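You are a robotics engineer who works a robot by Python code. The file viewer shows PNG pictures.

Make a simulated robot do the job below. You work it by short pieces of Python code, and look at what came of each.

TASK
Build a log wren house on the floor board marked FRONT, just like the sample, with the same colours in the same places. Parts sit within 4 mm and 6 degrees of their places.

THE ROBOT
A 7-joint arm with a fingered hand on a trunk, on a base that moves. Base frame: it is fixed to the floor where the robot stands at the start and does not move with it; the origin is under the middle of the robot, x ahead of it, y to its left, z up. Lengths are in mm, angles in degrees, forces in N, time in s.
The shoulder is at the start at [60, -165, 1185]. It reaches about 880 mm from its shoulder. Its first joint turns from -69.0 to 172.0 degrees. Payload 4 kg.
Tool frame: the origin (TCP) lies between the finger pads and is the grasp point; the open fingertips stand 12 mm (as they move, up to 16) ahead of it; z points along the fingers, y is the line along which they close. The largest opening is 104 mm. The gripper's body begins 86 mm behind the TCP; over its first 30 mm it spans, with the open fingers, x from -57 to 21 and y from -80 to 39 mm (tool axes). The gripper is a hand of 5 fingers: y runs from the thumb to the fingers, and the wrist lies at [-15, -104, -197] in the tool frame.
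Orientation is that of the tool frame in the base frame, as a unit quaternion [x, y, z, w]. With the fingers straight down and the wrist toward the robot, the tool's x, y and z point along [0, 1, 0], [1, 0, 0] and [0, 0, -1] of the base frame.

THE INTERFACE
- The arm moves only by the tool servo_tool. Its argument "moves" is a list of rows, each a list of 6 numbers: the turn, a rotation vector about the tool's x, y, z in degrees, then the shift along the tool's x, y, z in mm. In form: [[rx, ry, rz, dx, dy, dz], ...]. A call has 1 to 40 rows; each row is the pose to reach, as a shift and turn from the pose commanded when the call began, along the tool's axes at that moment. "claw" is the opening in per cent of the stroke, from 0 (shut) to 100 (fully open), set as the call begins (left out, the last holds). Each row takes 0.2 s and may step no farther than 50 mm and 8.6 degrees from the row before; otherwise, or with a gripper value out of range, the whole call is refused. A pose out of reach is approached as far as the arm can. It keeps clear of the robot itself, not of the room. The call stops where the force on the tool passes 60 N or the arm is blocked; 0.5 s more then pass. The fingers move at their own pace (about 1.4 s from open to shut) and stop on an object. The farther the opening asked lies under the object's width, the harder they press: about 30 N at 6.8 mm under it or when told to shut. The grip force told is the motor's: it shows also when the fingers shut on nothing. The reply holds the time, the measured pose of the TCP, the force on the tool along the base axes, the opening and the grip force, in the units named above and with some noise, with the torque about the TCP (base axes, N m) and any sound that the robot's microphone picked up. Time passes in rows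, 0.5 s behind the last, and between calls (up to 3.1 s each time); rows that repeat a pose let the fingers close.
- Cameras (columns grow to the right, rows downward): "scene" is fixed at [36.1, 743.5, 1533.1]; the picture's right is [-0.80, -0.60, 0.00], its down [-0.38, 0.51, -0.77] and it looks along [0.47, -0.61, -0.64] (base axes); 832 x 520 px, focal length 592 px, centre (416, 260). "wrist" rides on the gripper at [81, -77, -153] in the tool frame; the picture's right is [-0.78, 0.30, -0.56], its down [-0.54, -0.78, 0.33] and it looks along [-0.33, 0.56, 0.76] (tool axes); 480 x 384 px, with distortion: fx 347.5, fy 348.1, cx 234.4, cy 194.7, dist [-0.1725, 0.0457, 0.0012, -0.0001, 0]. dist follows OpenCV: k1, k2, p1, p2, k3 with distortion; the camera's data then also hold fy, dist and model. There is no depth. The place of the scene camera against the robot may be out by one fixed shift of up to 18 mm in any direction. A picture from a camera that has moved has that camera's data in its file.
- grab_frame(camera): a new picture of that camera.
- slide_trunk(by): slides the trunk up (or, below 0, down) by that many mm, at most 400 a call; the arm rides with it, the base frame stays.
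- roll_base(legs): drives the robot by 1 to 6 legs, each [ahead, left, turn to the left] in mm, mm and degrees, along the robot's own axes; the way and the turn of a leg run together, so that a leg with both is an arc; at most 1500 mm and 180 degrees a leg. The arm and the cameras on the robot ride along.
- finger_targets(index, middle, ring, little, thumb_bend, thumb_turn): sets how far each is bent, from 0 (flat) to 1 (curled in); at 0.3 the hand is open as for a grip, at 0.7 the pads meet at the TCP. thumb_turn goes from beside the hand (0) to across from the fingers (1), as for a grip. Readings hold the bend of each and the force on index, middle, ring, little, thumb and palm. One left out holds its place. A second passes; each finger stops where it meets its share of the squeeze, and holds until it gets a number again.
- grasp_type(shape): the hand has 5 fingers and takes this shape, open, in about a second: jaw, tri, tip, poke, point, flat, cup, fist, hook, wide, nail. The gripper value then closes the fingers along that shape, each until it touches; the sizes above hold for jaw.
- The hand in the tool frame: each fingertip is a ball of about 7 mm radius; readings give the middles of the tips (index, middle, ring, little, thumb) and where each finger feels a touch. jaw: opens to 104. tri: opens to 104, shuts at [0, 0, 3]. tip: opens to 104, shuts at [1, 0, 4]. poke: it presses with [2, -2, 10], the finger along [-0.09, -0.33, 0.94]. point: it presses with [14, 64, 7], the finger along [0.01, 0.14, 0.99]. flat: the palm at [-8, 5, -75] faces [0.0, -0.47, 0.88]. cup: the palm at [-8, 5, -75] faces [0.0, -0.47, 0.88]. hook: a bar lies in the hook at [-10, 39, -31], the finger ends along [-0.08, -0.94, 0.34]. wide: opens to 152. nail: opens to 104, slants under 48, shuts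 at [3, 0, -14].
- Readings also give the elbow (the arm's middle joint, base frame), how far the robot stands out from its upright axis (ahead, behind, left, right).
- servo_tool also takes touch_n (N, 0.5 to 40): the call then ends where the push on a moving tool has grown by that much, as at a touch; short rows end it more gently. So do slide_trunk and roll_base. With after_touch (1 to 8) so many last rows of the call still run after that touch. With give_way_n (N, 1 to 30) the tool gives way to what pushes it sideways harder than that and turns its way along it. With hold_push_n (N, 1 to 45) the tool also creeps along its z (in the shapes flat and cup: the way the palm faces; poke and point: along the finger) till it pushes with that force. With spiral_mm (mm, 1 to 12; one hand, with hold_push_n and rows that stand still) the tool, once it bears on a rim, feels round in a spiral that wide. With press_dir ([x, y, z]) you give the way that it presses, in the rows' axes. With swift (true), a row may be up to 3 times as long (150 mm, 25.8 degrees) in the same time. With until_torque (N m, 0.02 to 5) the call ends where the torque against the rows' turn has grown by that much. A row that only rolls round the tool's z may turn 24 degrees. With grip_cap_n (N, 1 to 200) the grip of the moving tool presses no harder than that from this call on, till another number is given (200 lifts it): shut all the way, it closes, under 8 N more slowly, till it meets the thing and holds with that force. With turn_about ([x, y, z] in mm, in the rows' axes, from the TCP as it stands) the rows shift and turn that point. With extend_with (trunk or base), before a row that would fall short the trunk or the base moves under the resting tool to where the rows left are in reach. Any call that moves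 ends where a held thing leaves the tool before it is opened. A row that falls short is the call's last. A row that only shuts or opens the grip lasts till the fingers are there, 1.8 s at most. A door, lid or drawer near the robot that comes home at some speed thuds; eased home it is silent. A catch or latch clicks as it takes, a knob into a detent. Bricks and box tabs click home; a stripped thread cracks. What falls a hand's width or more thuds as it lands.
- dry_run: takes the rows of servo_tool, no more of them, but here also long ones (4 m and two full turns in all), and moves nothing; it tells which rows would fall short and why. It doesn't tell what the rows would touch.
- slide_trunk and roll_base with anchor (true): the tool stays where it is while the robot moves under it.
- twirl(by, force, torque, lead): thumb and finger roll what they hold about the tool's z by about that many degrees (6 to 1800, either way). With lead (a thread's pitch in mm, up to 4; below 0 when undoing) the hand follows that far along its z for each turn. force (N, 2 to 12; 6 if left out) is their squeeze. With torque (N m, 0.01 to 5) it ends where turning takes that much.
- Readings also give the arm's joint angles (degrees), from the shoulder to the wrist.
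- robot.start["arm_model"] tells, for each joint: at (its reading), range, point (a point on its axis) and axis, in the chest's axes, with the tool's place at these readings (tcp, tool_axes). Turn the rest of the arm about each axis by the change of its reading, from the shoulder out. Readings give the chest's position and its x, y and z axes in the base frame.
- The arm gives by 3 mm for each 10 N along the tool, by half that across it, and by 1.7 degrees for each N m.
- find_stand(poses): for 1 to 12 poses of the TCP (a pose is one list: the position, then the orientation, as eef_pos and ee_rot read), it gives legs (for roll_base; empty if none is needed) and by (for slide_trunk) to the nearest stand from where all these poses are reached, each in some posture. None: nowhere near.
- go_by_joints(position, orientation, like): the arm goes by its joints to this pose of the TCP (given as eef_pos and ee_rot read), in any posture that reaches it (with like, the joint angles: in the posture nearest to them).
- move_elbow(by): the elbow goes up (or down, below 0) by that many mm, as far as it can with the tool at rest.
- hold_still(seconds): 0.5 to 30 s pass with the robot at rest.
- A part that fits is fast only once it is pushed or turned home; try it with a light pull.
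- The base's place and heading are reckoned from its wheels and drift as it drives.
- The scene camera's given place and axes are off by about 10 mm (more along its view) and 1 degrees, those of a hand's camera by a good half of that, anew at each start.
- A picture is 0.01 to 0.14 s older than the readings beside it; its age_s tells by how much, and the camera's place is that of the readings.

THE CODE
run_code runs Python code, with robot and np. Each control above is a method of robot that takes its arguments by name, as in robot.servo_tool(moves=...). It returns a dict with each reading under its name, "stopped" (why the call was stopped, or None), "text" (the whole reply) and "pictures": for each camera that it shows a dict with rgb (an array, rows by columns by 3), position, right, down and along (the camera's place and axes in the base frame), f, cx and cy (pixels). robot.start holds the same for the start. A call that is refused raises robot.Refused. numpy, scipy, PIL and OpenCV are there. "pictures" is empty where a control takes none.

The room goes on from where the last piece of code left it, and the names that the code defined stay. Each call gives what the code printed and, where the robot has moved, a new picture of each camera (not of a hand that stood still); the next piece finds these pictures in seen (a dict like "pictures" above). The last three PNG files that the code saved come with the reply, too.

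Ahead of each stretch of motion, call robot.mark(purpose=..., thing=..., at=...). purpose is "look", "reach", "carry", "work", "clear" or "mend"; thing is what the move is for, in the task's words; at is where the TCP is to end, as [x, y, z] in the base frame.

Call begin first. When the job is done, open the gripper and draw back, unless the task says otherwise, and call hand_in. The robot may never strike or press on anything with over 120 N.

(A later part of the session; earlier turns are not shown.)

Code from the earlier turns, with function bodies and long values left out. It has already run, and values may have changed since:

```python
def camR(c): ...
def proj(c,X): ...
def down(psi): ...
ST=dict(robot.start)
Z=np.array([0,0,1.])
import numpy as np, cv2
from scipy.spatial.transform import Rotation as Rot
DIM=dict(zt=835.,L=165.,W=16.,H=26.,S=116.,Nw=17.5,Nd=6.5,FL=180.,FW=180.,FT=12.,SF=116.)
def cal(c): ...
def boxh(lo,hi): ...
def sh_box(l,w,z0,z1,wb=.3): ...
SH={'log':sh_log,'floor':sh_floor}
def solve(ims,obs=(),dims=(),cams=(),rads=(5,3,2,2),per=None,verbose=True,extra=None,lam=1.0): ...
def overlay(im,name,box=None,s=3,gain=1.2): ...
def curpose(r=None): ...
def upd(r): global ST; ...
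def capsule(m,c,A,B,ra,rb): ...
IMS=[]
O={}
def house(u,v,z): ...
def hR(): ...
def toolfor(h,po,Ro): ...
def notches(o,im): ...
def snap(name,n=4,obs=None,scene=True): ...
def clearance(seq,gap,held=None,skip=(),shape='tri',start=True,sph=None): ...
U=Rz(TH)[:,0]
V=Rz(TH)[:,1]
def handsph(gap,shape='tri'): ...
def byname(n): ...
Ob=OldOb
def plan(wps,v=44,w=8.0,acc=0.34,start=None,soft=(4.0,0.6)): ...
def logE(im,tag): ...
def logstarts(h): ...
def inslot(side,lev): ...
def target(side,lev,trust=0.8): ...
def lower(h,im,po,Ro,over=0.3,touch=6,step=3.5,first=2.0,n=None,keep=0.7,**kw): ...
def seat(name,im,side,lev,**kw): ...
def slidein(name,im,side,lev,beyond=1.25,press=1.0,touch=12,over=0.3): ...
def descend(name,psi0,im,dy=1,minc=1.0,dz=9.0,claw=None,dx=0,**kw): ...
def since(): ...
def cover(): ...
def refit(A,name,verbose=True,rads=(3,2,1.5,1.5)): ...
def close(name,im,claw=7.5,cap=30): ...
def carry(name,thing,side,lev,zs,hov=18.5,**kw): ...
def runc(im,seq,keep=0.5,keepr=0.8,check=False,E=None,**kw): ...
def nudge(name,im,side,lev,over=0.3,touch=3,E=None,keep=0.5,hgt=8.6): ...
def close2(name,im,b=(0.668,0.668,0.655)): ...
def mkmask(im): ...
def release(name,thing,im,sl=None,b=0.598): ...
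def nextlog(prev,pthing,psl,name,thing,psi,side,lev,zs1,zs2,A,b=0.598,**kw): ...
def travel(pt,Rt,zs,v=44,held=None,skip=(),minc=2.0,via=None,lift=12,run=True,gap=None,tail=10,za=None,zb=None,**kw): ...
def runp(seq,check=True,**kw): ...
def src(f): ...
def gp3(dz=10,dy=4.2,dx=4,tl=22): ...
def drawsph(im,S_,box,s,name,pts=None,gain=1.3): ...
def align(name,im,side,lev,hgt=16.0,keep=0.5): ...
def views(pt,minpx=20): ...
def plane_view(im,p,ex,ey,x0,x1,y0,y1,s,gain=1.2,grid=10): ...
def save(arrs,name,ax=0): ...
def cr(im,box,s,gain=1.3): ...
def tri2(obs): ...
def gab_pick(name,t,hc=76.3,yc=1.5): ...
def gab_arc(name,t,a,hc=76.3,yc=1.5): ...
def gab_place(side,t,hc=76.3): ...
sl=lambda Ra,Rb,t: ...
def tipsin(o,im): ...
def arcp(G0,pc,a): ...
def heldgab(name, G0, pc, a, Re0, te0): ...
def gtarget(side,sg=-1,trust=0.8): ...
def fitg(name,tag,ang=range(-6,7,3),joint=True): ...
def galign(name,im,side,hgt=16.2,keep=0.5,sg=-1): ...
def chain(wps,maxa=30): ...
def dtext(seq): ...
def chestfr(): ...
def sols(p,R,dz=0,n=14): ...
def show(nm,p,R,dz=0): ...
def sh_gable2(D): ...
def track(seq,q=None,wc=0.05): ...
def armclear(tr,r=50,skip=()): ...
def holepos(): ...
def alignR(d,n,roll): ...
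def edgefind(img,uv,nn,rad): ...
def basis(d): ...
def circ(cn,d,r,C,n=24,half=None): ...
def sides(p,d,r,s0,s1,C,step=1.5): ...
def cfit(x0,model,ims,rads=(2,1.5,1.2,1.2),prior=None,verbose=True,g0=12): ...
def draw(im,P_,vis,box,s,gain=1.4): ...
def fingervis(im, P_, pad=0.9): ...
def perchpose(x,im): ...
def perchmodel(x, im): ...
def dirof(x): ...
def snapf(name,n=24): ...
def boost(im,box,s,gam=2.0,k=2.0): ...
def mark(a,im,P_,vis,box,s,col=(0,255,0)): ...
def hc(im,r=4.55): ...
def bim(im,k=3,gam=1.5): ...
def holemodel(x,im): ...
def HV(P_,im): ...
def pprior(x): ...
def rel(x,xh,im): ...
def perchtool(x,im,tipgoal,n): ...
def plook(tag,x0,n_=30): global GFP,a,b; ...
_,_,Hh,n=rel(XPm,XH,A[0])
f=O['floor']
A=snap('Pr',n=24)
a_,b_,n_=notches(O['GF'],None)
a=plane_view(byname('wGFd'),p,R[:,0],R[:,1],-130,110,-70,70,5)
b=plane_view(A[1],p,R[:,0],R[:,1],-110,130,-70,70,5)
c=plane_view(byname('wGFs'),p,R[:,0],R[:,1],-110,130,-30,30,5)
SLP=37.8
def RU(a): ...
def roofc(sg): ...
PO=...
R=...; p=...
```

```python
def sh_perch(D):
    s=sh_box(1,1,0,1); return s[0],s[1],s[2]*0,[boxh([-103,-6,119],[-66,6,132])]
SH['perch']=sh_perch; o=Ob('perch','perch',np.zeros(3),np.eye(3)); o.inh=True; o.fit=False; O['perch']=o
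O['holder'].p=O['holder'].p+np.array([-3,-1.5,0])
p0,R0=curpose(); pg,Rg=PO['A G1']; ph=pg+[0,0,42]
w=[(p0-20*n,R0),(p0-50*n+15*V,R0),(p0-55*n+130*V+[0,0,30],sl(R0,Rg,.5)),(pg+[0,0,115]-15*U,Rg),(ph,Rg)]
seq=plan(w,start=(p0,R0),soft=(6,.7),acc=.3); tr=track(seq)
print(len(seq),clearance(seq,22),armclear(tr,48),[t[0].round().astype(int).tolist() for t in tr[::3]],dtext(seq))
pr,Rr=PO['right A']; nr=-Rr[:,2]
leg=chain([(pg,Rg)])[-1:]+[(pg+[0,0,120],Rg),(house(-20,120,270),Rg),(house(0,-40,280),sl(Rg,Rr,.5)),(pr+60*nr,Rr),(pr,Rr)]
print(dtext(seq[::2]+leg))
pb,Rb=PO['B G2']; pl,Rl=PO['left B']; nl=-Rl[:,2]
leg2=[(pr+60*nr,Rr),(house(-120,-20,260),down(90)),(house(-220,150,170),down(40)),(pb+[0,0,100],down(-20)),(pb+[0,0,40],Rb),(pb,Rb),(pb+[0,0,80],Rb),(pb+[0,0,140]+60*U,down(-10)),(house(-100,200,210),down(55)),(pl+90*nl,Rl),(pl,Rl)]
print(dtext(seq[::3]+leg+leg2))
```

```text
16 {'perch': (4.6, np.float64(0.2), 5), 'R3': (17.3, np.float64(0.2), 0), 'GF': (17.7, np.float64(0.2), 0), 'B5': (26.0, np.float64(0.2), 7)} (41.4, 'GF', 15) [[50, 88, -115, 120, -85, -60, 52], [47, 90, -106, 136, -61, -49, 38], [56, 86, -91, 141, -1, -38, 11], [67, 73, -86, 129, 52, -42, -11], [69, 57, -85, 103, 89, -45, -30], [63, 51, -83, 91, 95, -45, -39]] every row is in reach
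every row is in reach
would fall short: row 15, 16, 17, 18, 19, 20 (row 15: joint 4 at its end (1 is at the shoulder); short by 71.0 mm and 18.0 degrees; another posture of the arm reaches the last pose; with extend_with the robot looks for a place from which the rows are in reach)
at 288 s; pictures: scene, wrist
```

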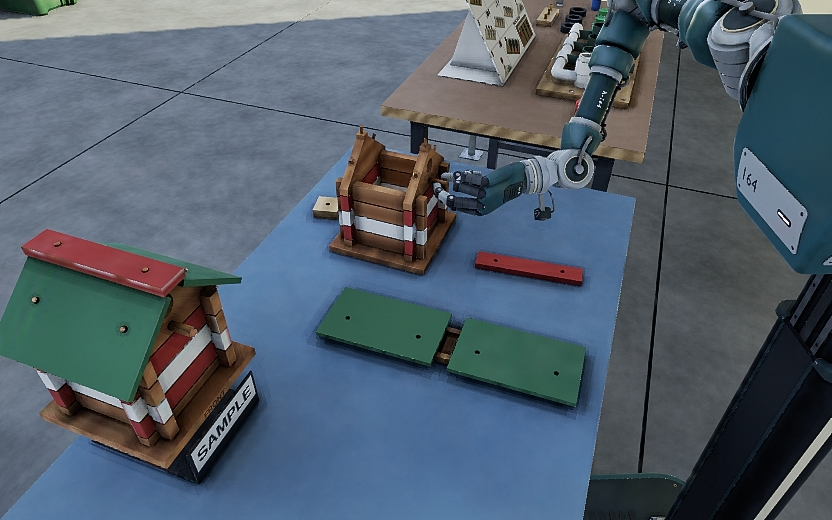

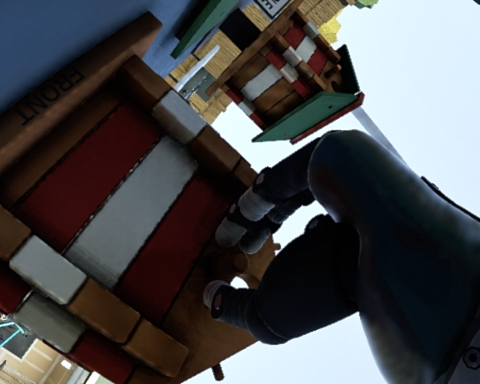

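```python
def legA(G):
    pg,Rg=PO['A '+G]
    if G=='G1': w=[(p0-20*n,R0),(p0-45*n+20*V,R0),(p0-40*n+135*V+[0,0,15],sl(R0,Rg,.5)),(pg+[0,0,105]-10*U,Rg),(pg+[0,0,42],Rg)]
    else: w=[(p0-20*n,R0),(p0-45*n+20*V,R0),(p0-50*n+150*V+[0,0,-10],sl(R0,Rg,.5)),(pg+[0,0,80]+50*U,Rg),(pg+[0,0,42],Rg)]
    return plan(w,start=(p0,R0),soft=(6,.7),acc=.3)
def toR(G):
    pg,Rg=PO['A '+G]; return [(pg,Rg),(pg+[0,0,50],Rg),(house(-120,200,150),Rg),(house(-20,120,260),Rg),(house(0,-40,275),sl(Rg,Rr,.5)),(pr+60*nr,Rr),(pr,Rr)]
def legB(G):
    pb,Rb=PO['B '+G]; c=house(-60,235,130)
    return [(pr+60*nr,Rr),(house(-30,20,290),down(100)),(house(-50,190,200),down(60)),(c,down(17)),(c+[0,0,-30],down(-30)),(pb+[0,0,50],Rb),(pb,Rb),(pb+[0,0,50],Rb),(c+[0,0,-30],down(-30)),(c,down(17)),(house(-30,200,200),down(65)),(pl+90*nl,Rl),(pl,Rl)]
for ga,gb in (('G1','G2'),('G2','G1')):
    s1=legA(ga); print(ga,len(s1),dtext(s1)); s=s1[1::2]+toR(ga); print('  ',len(s),dtext(s)); s+=legB(gb); print('  ',len(s),dtext(s))
    fine=[]
    for (a_,Ra),(b_,Rb_) in zip(s[:-1],s[1:]): fine+=[(a_*(1-t)+b_*t,sl(Ra,Rb_,t)) for t in(.25,.5,.75,1)]
    tr=track(s[:1]+fine); 
    for i in (len(s1[1::2]),len(s1[1::2])+6,len(s)-7,len(s)-1): print('    ',tr[4*i][0].round(),round(tr[4*i][1]),tr[4*i][2][3].round())
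```

```text
G1 16 every row is in reach
   15 every row is in reach
   28 would fall short: row 21, 22, 23, 24 (row 21: joint 6, 7 at its end (1 is at the shoulder); short by 121.0 mm and 26.0 degrees; another posture of the arm reaches the last pose; with extend_with the robot looks for a place from which the rows are in reach)
     [ 54.  48. -77.  87.  92. -45. -43.] 0 [ 457. -147. 1123.]
     [  31.   65.  -28.   49.  144.  -91. -100.] 0 [ 417. -263. 1138.]
     [  41.   18.  -77.  108.   49. -115.  172.] 240 [ 374.  -14. 1014.]
     [  91.   54. -100.   82.   91.  -81.  -39.] 0 [ 485. -155. 1259.]
G2 16 every row is in reach
   15 every row is in reach
   28 every row is in reach
     [ 42.  57. -84. 126.  45. -41.   5.] 0 [ 432. -211. 1111.]
     [  32.   65.  -30.   49.  146.  -90. -101.] 0 [ 418. -265. 1141.]
     [  68.   19.  -95.   69.   65. -108.  165.] 0 [ 443.   36. 1136.]
     [  91.   54. -100.   82.   91.  -81.  -39.] 0 [ 485. -155. 1259.]
at 288 s; pictures: scene, wrist
```

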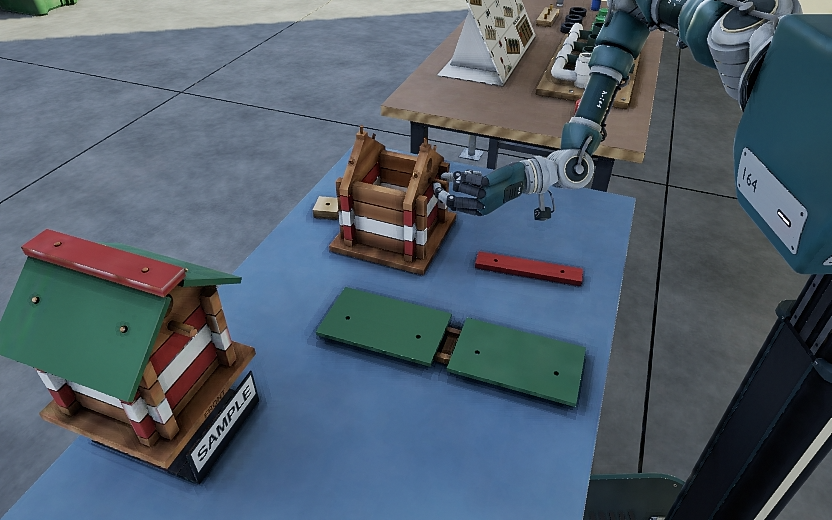

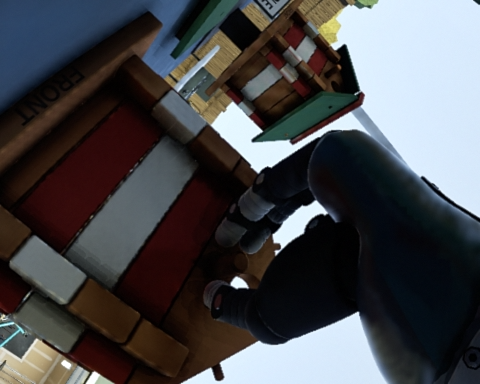

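```python
seq=legA('G2'); tr=track(seq); cl=clearance(seq,22); print(cl,armclear(tr,48),max(t[0][3] for t in tr))
assert all(v[0]>12 for k,v in cl.items() if k!='perch') and cl['perch'][0]>2
robot.mark(purpose='reach',thing='roof board',at=PO['A G2'][0].tolist()); runp(seq)
upd(robot.grasp_type(shape='wide')); print(ST['fingertips'],ST['bend'],ST['finger_gap'])
A=snap('G2a'); overlay(A[0],'w.png',s=2.5); overlay(A[1],'s.png',(320,110,640,420),3.5)
```

```text
{'perch': (4.6, np.float64(1.2), 10), 'R3': (17.2, np.float64(0.2), 0), 'GF': (17.6, np.float64(0.2), 0), 'B5': (25.9, np.float64(0.2), 7)} (102.6, 'cap', 1) 138.13431157556488
  ran 16 rows; exec err uvz [-1.6 -0.2 -1.7] [-0.24 -0.11 -0.02] F [-0.7, -0.3, 0.1] q [  72.   56. -113.  131.   41.  -35.   24.] 
[[5.7, 81.9, -13.5], [-11.2, 81.3, -12.9], [-28.3, 78.8, -13.9], [-46.3, 70.9, -29.5], [-0.8, -81.6, -13.1]] [0.15, 0.17, 0.17, 0.11, 0.0, 1.0] 148.8
at 292 s; pictures: scene, wrist, w.png, s.png
```

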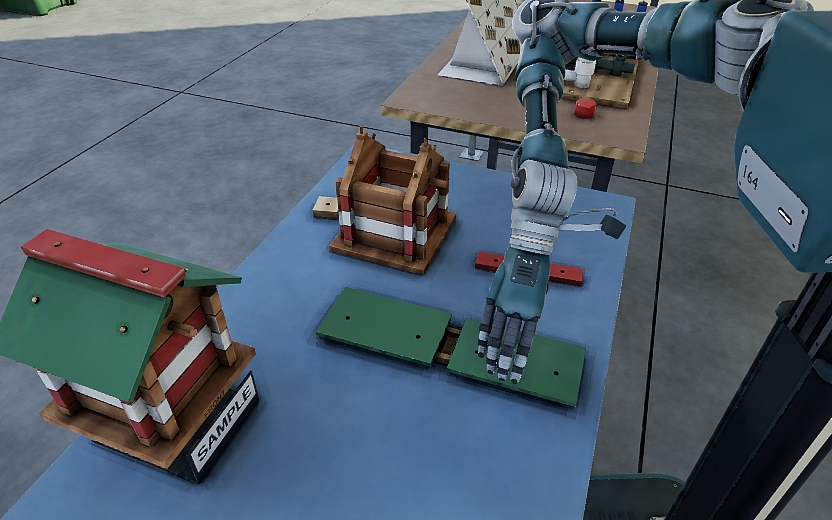

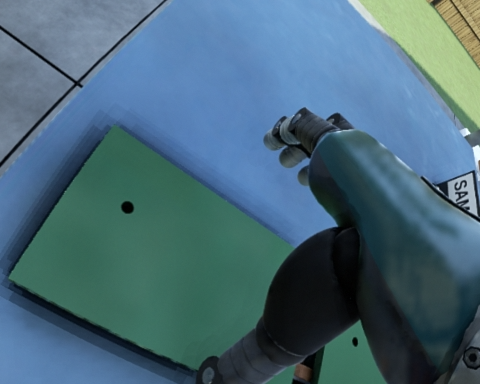

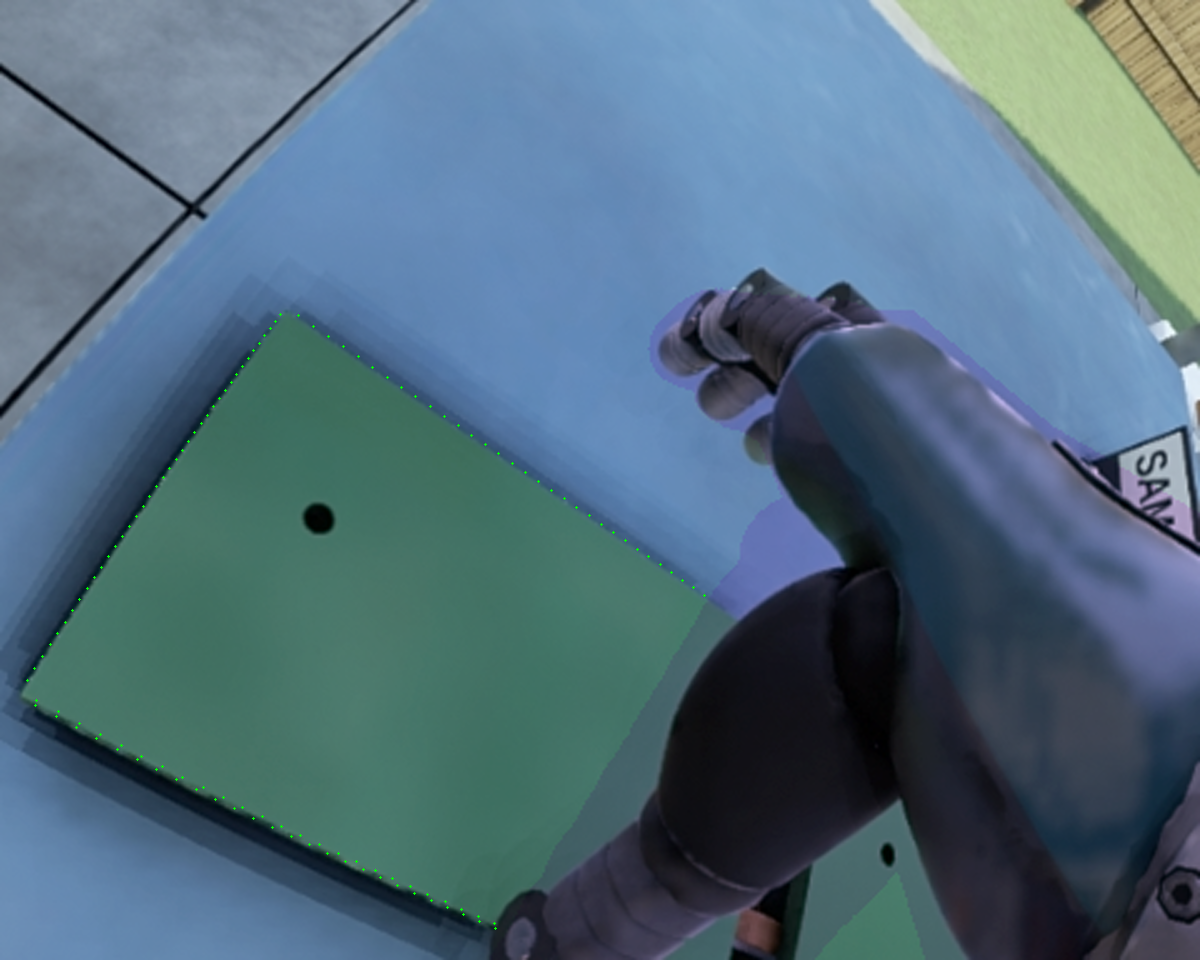

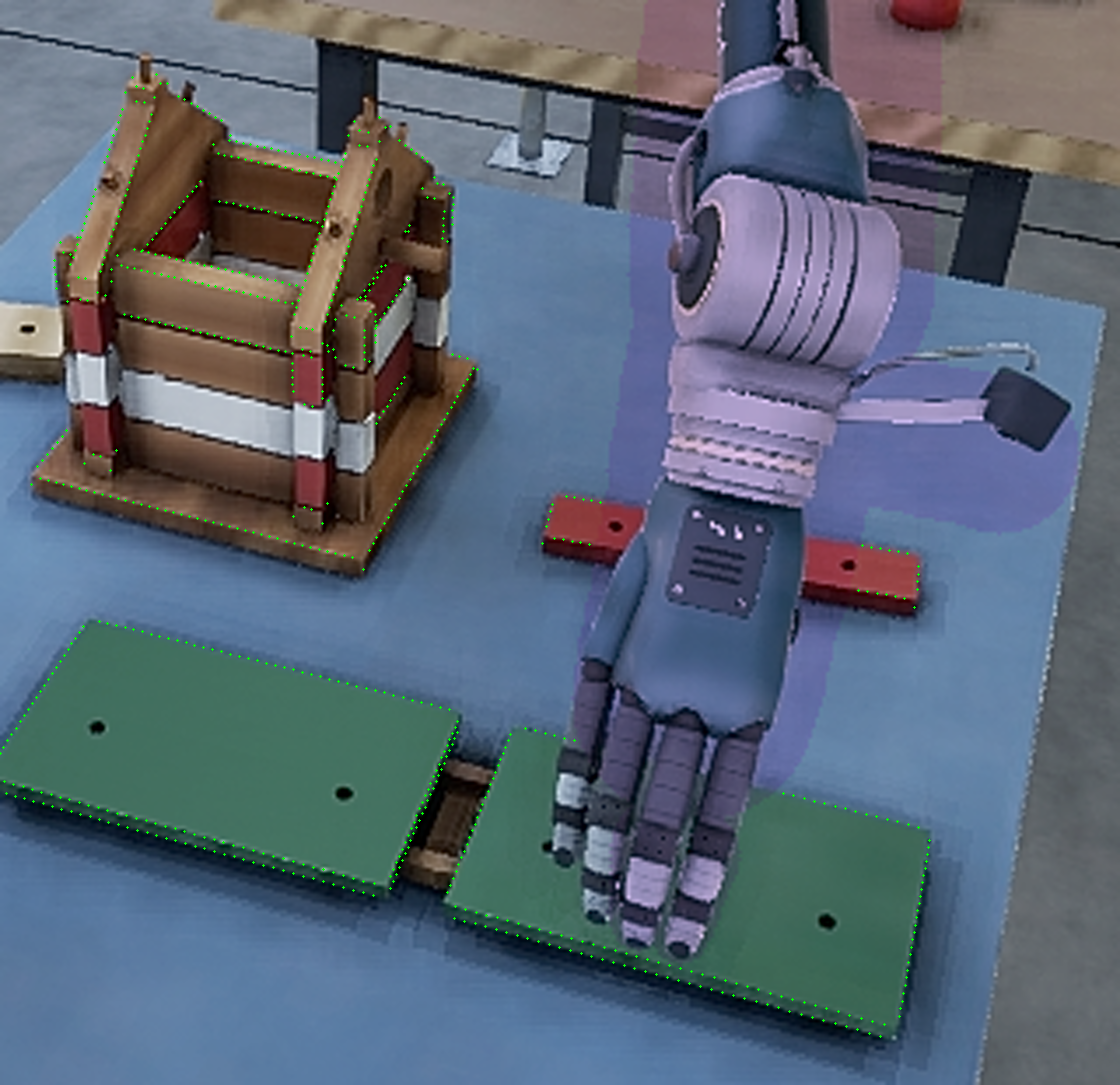

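```python
_mk3=mkmask
HANDPOLY=np.array([(480,384),(368,384),(356,322),(335,340),(300,364),(262,384),(250,384),(255,322),(262,282),(285,243),(318,225),(332,221),(303,198),(294,178),(275,168),(258,145),(258,128),(298,101),(312,103),(335,107),(360,120),(425,172),(480,208)],np.int32)
def mkmask(im):
    st=im['st']
    if st['shape']=='wide':
        c=cal(im); p,R=im['tool']; T=np.array(st['fingertips'],float)
        if im['cam']=='wrist': m=np.zeros((384,480),np.uint8); cv2.fillPoly(m,[HANDPOLY],255)
        else: _mk3(im); m=im['mask']
        for i,kn in enumerate([(9,32,-80),(-10,35,-83),(-28,33,-83),(-45,28,-88)]):
            mid=(T[i]+kn)/2+[0,16,-2]; capsule(m,c,p+R@T[i],p+R@mid,10,12); capsule(m,c,p+R@mid,p+R@np.array(kn,float),12,13)
        mid=T[4]*.55+np.array([0,-30,-75])*.45+[0,-3,0]; capsule(m,c,p+R@T[4],p+R@mid,10.5,15); capsule(m,c,p+R@mid,p+R@np.array([0,-30,-75.]),15,22)
        im['mask']=m
    else: _mk3(im)
A=snap('G2a'); solve(A,[],rads=(3,2),per=(0.8,0.002),verbose=False); solve(A,[O['G2']],rads=(3,2,1.5),per=(0.8,0.002)); print(O['G2'].p,O['G2'].yaw())
def bgrasp(name,psi0,dz=1.0,dx=2):
    p,R=O[name].pose(); psi=O[name].yaw()+90; psi+=180*np.round((psi0-psi)/180); Rt=down(psi); return p-4*Z+dz*Z+dx*Rt[:,0],Rt
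pg,Rg=bgrasp('G2',108,dz=1.5); st=tooleff(A[0])
seq=plan([(pg+[0,0,30],Rg),(pg+[0,0,14],Rg),(pg,Rg)],v=14,start=st,acc=.6,soft=(3,.7))
runc(A[0],seq,keep=.6,check=True,claw=81); print(ST['fingertips'],ST['finger_gap'],ST['finger forces'])
A=snap('G2g'); solve(A,[],rads=(3,2,1.5),per=(0.8,0.002)); te,Re=tooleff(A[0]); p,R=O['G2'].pose(); print(((np.array(ST['fingertips'])@Re.T+te-p)@R).round(1))
overlay(A[0],'w.png',s=2.5); overlay(A[1],'s.png',(420,250,620,430),5)
```

```text
rms {'wG2a': (0.23, 62), 'sG2a': (0.21, 172)}
[285.22 177.91 848.  ] 18.05624041554928
E wG2a [-0.39  0.89 -0.64 -0.25  0.21 -0.17 -0.2   0.47 -0.93]
  ran 5 F [-1.2, 0.2, -0.7] M [0.0, 0.02, 0.0] 
[[5.7, 68.0, -2.4], [-10.7, 68.3, -1.5], [-27.1, 70.6, -5.0], [-43.3, 66.1, -26.1], [1.3, -68.9, -3.8]] 123.6 [0.0, 0.0, 0.1, 0.1, 0.0, 0.0]
rms {'wG2g': (0.17, 80), 'sG2g': (0.22, 157)}
[[ -7.5  68.   -1.1]
 [  8.9  68.2  -2. ]
 [ 25.3  70.5   1.5]
 [ 41.5  66.   22.7]
 [ -3.4 -68.9   1. ]]
at 294 s; pictures: scene, wrist, w.png, s.png
```

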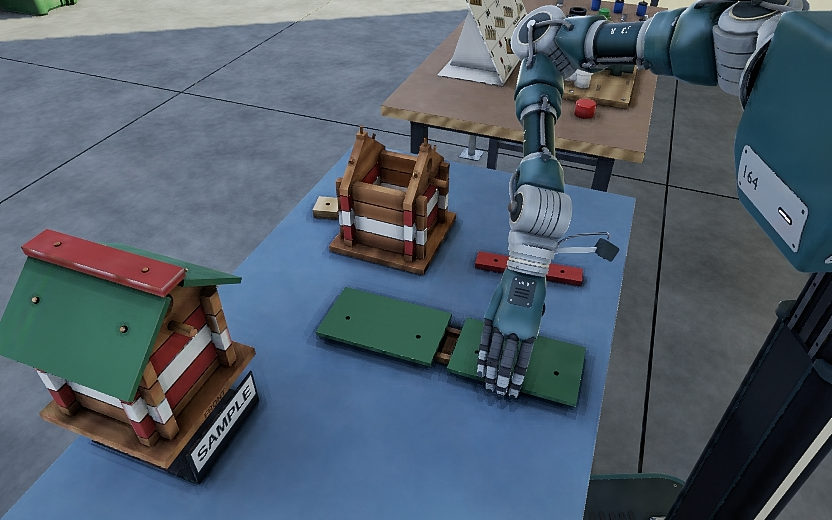

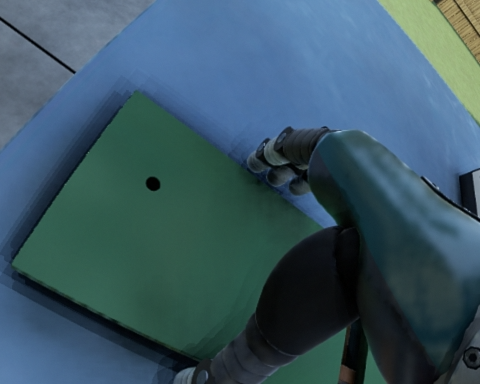

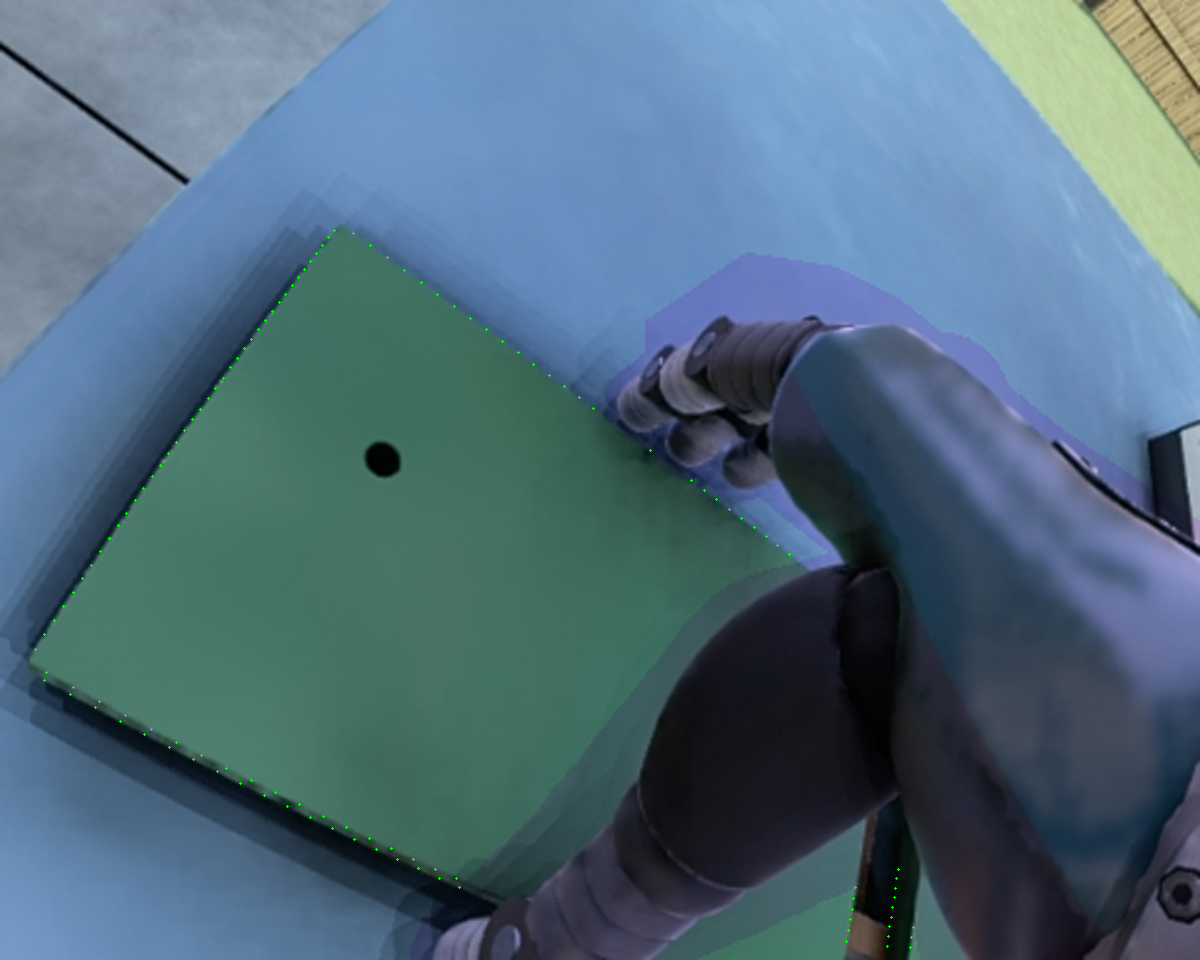

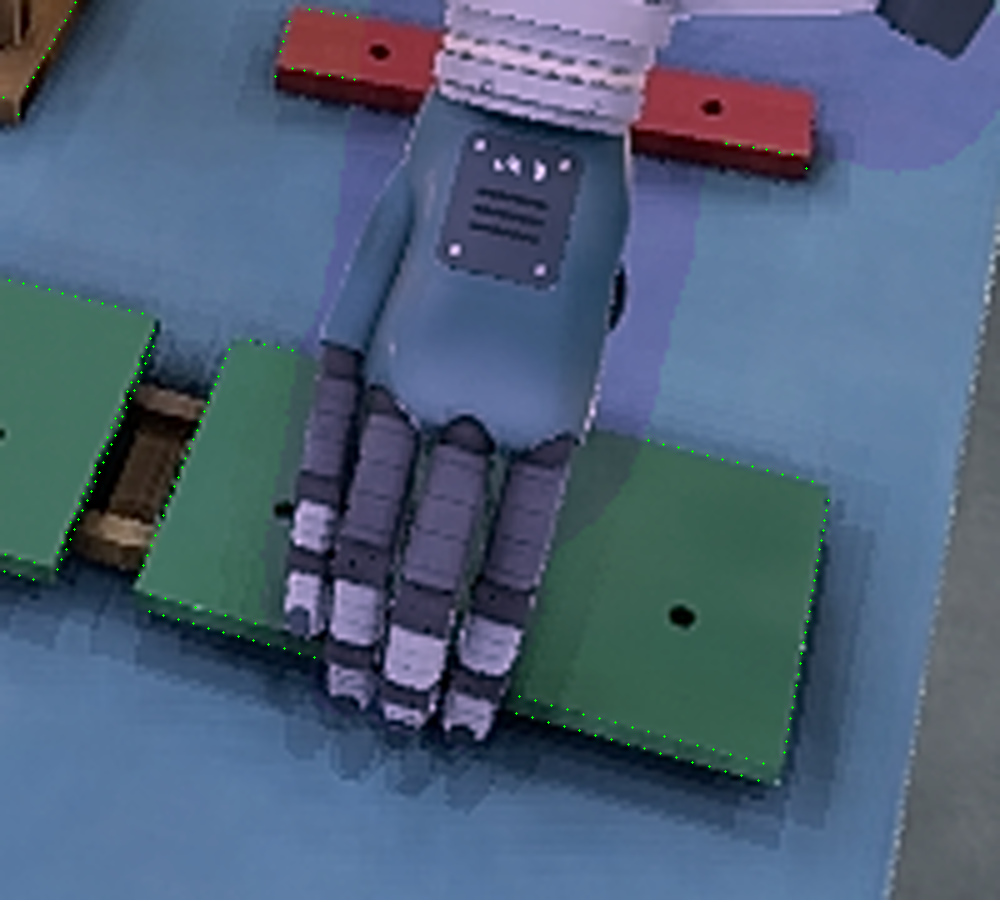

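```python
upd(robot.servo_tool(moves=[[0]*6],claw=0,grip_cap_n=8)); print(ST['fingertips'],ST['finger_gap'],ST['finger forces'],ST.get('touch'),ST['ft_force'],ST['finger_force'],ST['bend'])
def mkhold(name,im):
    o=O[name]; te,Re=tooleff(im); po,Ro=o.pose(); h=Ob(name+'h',o.kind,Re.T@(po-te),Re.T@Ro,held=True); O[name]=h; return h
h=mkhold('G2',A[0]); print(h.p,Rot.from_matrix(h.R).as_rotvec(degrees=True))
A=snap('G2c'); solve(A,[h],rads=(3,2,1.5),per=(0.8,0.002)); print(h.p,h.sd,h.R.round(3))
overlay(A[0],'w.png',s=2.5)
```

```text
[[6.7, 60.8, 1.8], [-11.5, 59.5, 2.8], [-27.9, 60.0, -0.6], [-43.8, 54.0, -17.4], [0.0, -63.7, 0.1]] 106.3 [3.8, 1.2, 0.7, 0.1, 6.8, 0.0] [[6.0, 54.3, -1.6], [-11.2, 54.4, 3.0], [-27.8, 54.1, 0.2], None, [0.5, -57.5, -2.0]] [0.2, -1.4, 2.2] 8.5 [0.29, 0.3, 0.3, 0.34, 0.24, 0.97]
[-1.96  0.06 -3.15] [  -0.24 -179.97    0.43]
rms {'wG2c': (0.2, 54), 'sG2c': (0.25, 148)}
[-1.95 -0.74 -3.28] [0.1  0.2  0.27 0.01 0.   0.  ] [[-1.   -0.   -0.01]
 [-0.    1.   -0.01]
 [ 0.01 -0.01 -1.  ]]
at 295 s; pictures: scene, wrist, w.png
```

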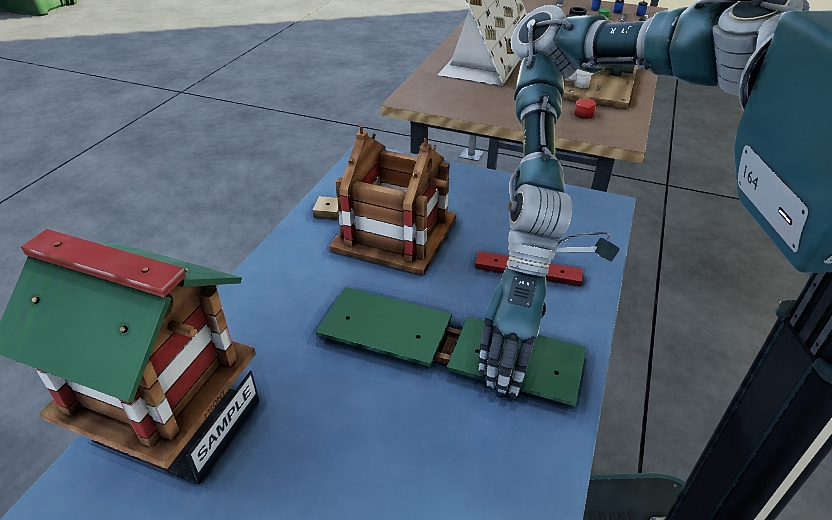

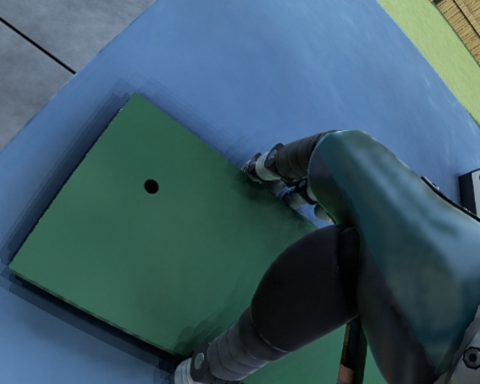

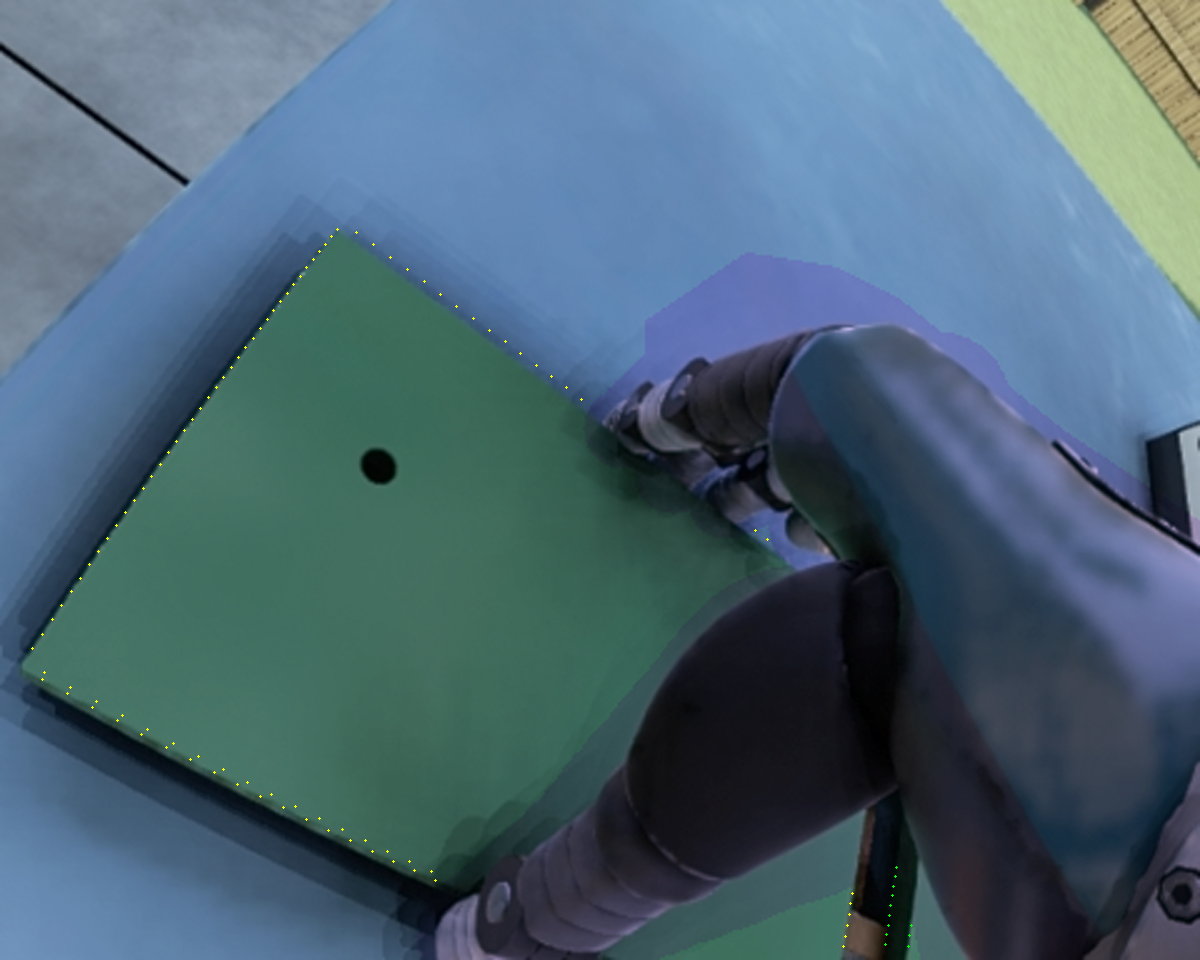

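```python
cs,sn=np.cos(np.radians(SLP)),np.sin(np.radians(SLP))
def pegaxis(gp,gR,sg,s=46,ang=SLP):
    c_,s_=np.cos(np.radians(ang)),np.sin(np.radians(ang))
    return gp+gR@[sg*(8+s*cs),0,71.9-s*sn],gR@[sg*s_,0,c_]
def pegmodel(x,im):
    g=im['_g']; gp,gR=g.pose(im) if g.held else g.pose(); C=cal(im)['position']; Ps=[];Ts=[];vs=[]
    for sg in (1,-1,0):
        if sg: b,d=pegaxis(gp,gR,sg,x[0],x[3]); r,Lp=x[1],x[2]
        else: b,d=gp+gR@[0,0,79.9],gR[:,2]; r,Lp=x[4],x[5]
        for P_,T_ in (sides(b,d,r,4.5,10,C,1.1) if sg else sides(b,d,r,6,12,C,1.2),circ(b+Lp*d,d,r-.2,C,16,half=(1 if (d@(C-b))>0 else -1)*1)):
            uv=proj(cal(im),P_); ok=(uv[:,0]>3)&(uv[:,0]<476)&(uv[:,1]>3)&(uv[:,1]<380)
            ok[ok]=im['mask'][uv[ok,1].astype(int),uv[ok,0].astype(int)]==0 if sg else True
            Ps.append(P_);Ts.append(T_);vs.append(ok*1.)
    return np.vstack(Ps),np.vstack(Ts),np.concatenate(vs)
ims=[]
for nm,k in (('wGBs','GB'),('wGBp','GB'),('wGBd','GB'),('wGFs','GF'),('wGFp','GF'),('wGFd','GF')):
    im=byname(nm); im['_g']=[o for o in im['obs'] if o.name.startswith(k) and o.held][-1]; ims.append(im)
XG=cfit([46,3.2,11.5,SLP,3.4,13.5],pegmodel,ims,rads=(2.5,2,1.5,1.2),prior=lambda x:np.r_[(x[3]-SLP)/1])
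save([draw(im,*pegmodel(XG,im)[::2],(130,170,270,360),4.5) for im in ims[0:6:2]],'a.png',1)
for nm in ('wGBl','wGFa','wGBa'):
    im=byname(nm); im['_g']=[o for o in im['obs'] if o.name.startswith(nm[1:3])][-1]
G2t=[o for o in byname('wG2g')['obs'] if o.name=='G2'][0]
def hm(x,im):
    p,R=G2t.pose(); P_,T_=circ(p+R@[x[0],x[1],0],R[:,2],x[2],cal(im)['position']); return P_,T_,np.ones(24)
for nm in('wG2a','wG2g'): cfit([-60,11,4],hm,[byname(nm)])
def hm2(x,im):
    p,R=G2t.pose(); C=cal(im)['position']; a,b=circ(p+R@[x[0],x[1],0],R[:,2],x[4],C); c,d=circ(p+R@[x[2],x[3],0],R[:,2],x[4],C); return np.vstack([a,c]),np.vstack([b,d]),np.ones(48)
cfit([-60,11,60,11,4],hm2,[byname('sPr')]); cfit([-60,11,60,11,4],hm2,[byname('wW4a')]); cfit([-60,11,60,11,4],hm2,[byname('wB6a')])
print([np.shape(x) for x in SH['roof'](DIM)[:3]])
```

```text
fit [46.47  2.97 11.06 38.67  2.91 13.18] sd [0.13 0.03 0.07 0.89 0.03 0.07] n [43, 40, 45, 38, 40, 42] rms 0.28
fit [-60.05  10.99   3.89] sd [0.07 0.07 0.05] n [23] rms 0.05
fit [-60.09  11.02   3.88] sd [0.07 0.07 0.05] n [21] rms 0.08
fit [-59.9   11.11  59.97  10.79   3.59] sd [0.3  0.38 0.32 0.38 0.17] n [46] rms 0.05
fit [-60.02  10.87  59.92  10.84   3.67] sd [0.1  0.13 0.13 0.14 0.06] n [43] rms 0.06
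fit [-60.    11.09  59.82  10.29   3.84] sd [0.09 0.11 0.4  0.43 0.07] n [29] rms 0.12
[(12, 2, 3), (12, 2, 3), (12,)]
at 295 s; pictures: a.png
```

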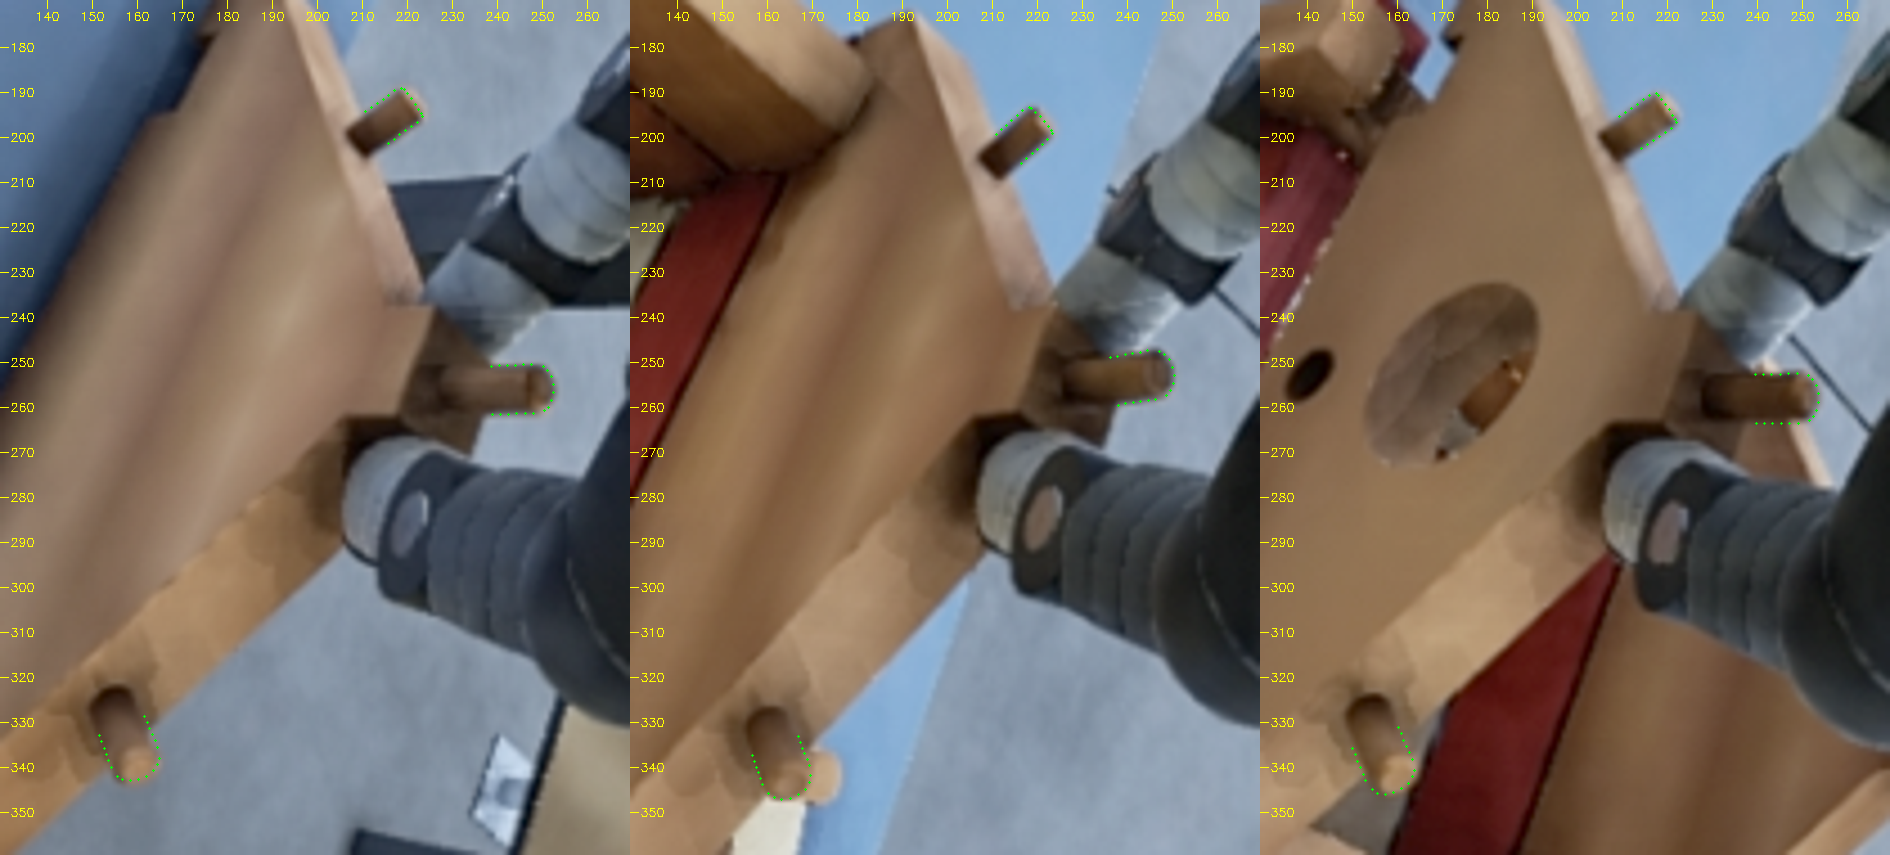

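```python
def unocc(P_,im,skip=(),eps=0.8):
    C=cal(im)['position']; vis=np.ones(len(P_),bool)
    for k,o in O.items():
        if k in skip or k in('sample','holder'): continue
        p,R=o.pose(im) if o.held else o.pose(); X=(P_-p)@R; c=(C-p)@R; D=c-X
        for A_,b in SH[o.kind](DIM)[3]:
            num=(b+eps)[None]-X@A_.T; den=D@A_.T
            with np.errstate(divide='ignore',invalid='ignore'): t=num/den
            lo=np.where(den<0,t,-1e9).max(1); hi=np.where(den>0,t,1e9).min(1); par=((np.abs(den)<1e-9)&(num<0)).any(1)
            vis&=~((np.maximum(lo,0.004)<np.minimum(hi,1))&~par)
    uv=proj(cal(im),P_); Hh_,W_=im['mask'].shape; ok=(uv[:,0]>4)&(uv[:,0]<W_-5)&(uv[:,1]>4)&(uv[:,1]<Hh_-5)
    q=(P_-C)@camR(cal(im)).T; ok&=(q[:,2]>0)&(q[:,0]**2+q[:,1]**2<1.2*q[:,2]**2)
    ok[ok]=im['mask'][uv[ok,1].astype(int),uv[ok,0].astype(int)]==0
    return vis&ok
BD={'roof':(95,56,8,11),'cap':(95,18,11,0)}
def plate_pts(kind,p,R,C):
    l,w,t,hy=BD[kind]; c=R.T@(C-p); Ps=[];Ts=[];ws=[]
    for ax,half,oth in((0,l,w),(1,w,l)):
        for sg in(1,-1):
            s=np.linspace(-half+4,half-4,max(4,int(half/3))); side=sg*c[1-ax]>oth
            for z,face in((0,c[2]>0),(-t,c[2]<-t)):
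                X=np.zeros((len(s),3)); X[:,ax]=s; X[:,1-ax]=sg*(oth-.1); X[:,2]=z+(.1 if z else -.1); Ps.append(X); Ts.append(np.tile(np.eye(3)[ax],(len(s),1)))
                wt=1. if side!=face else .4 if side and face else 0
                if side and abs(sg*c[1-ax]-oth)/np.linalg.norm(c)*t*350/np.linalg.norm(c)<2 and face: wt=0
                ws.append(np.full(len(s),wt))
    th=np.arange(20)/20*2*np.pi
    for sx in(60,-60):
        Ps.append(np.c_[sx+3.87*np.cos(th),hy+3.87*np.sin(th),0*th]); Ts.append(np.c_[-np.sin(th),np.cos(th),0*th]); ws.append(np.full(20,1.3*(c[2]/np.linalg.norm(c-[sx,hy,0])>.45)))
    return np.vstack(Ps)@R.T+p,np.vstack(Ts)@R.T,np.concatenate(ws)
def fitplate(name,A,rads=(4,3,2,1.5,1.5),sig=(3,3,1.0,3,3,4),verbose=True):
    h=O[name]; p_,R_=h.p.copy(),h.R.copy(); cache={}
    def pose(x,im):
        te,Re=tooleff(im.get('pair',im)); return te+Re@(p_+x[:3]),Re@Rot.from_rotvec(x[3:6],degrees=True).as_matrix()@R_
    def model(x,im):
        P_,T_,w=plate_pts(h.kind,*pose(x,im),cal(im)['position'])
        if im['name'] not in cache: cache[im['name']]=unocc(P_,im,skip=(name,))
        return P_,T_,w*cache[im['name']]
    x=cfit(np.zeros(6),model,A,rads=rads,prior=lambda x:x/np.array(sig),verbose=verbose,g0=10)
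    h.p=p_+x[:3]; h.R=Rot.from_rotvec(x[3:6],degrees=True).as_matrix()@R_
    return lambda im,box,s,g=1.3: draw(im,*model(x,im)[::2],box,s,g)
dr=fitplate('G2',A); print(h.p,h.R.round(3)); save([dr(A[0],(0,0,480,384),2.5)],'w.png')
def pegs(sg):
    out=[]
    for g in('GF','GB'):
        gp,gR=O[g].pose(); k=sg*np.sign(gR[:,0]@V)
        out.append(pegaxis(gp,gR,k,46.55) if sg else (gp+gR@[0,0,79.9],gR[:,2]))
    return out
def ptarget(sg,kind='roof'):
    (a,da),(b,db)=pegs(sg); nz=(da+db)/2; ex=(b-a)/np.linalg.norm(b-a); nz=nz-ex*(nz@ex); nz/=np.linalg.norm(nz); l,w,t,hy=BD[kind]
    mid=(a+b)/2+10*((da+db)/2-nz)
    if sg>0: ex=-ex
    ey=np.cross(nz,ex); R=np.array([ex,ey,nz]).T; return mid+t*nz-hy*ey,R
print([[(hR().T@(x[0]-house(0,0,0))).round(1) for x in pegs(s)] for s in(-1,1,0)])
def widesph(T=None):
    T=np.array(ST['fingertips'] if T is None else T,float); S_=[]
    for i,kn in enumerate([(9,32,-80),(-10,35,-83),(-28,33,-83),(-45,28,-88)]):
        kn=np.array(kn,float); mid=(T[i]+kn)/2+[0,16,-2]; S_+=[np.r_[T[i]+[0,0,1],7.6],np.r_[T[i]*.6+mid*.4+[0,2,0],8.5],np.r_[mid,10],np.r_[kn,12]]
    b=np.array([0,-30,-75.]); S_+=[np.r_[T[4]+[0,0,1],7.6],np.r_[T[4]*.8+b*.2+[0,-4,0],9],np.r_[T[4]*.55+b*.45+[0,-3,0],13],np.r_[b,22]]
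    return np.vstack([S_,handsph(10)[20:]])
po,Ro=ptarget(-1); pt,Rt=toolfor(h,po,Ro); nr=Ro[:,2]; p0,R0=curpose(); print(np.degrees(np.arccos((Rt[:,1]@V))))
w=[(p0+[0,0,20],R0),(p0+[0,0,60]+30*U,R0),(house(-170,200,170),R0),(house(-40,110,262),R0),(house(0,-40,285),sl(R0,Rt,.55)),(pt+70*nr,Rt),(pt+35*nr,Rt),(pt+18*nr,Rt)]
seq=plan(w,start=(p0,R0),v=40,acc=.25,soft=(3,.5)); sph=widesph(); tr=track(seq)
print(len(seq),clearance(seq,0,h,sph=sph),clearance(seq[2:-4],0,h,sph=sph,start=False),armclear(tr,48),tr[-1][0].round(),max(t[0][3] for t in tr),dtext(seq+[(pt,Rt)]))
```

```text
fit [ 0.31 -1.57  0.07 -2.76 -1.28  0.3 ] sd [0.04 0.08 0.13 0.23 0.13 0.07] n [57, 76] rms 0.31
[-1.64 -2.31 -3.2 ] [[-1.   -0.01  0.02]
 [-0.01  1.   -0.06]
 [-0.02 -0.06 -1.  ]]
[[array([-59.2, -44.8, 157. ]), array([ 60.7, -45.1, 157. ])], [array([-59.2,  44.8, 157. ]), array([ 60.5,  44.5, 156.7])], [array([-59.2,  -0. , 193.5]), array([ 60.6,  -0.2, 193.4])]]
34.12291478996144
22 {'table': (7.6, np.float64(0.2), 4), 'GF': (13.2, np.float64(22.0), 47), 'GB': (13.4, np.float64(22.0), 95), 'G1': (23.0, np.float64(1.2), 37)} {'GB': (43.0, np.float64(15.0), 4), 'GF': (43.1, np.float64(15.0), 47), 'G1': (56.7, np.float64(0.2), 37), 'B4': (64.2, np.float64(15.0), 63)} (100.2, 'GF', 4) [  47.   72.  -56.   51.  157.  -88. -104.] 128.70728656517366 every row is in reach
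at 295 s; pictures: scene, wrist, w.png
```

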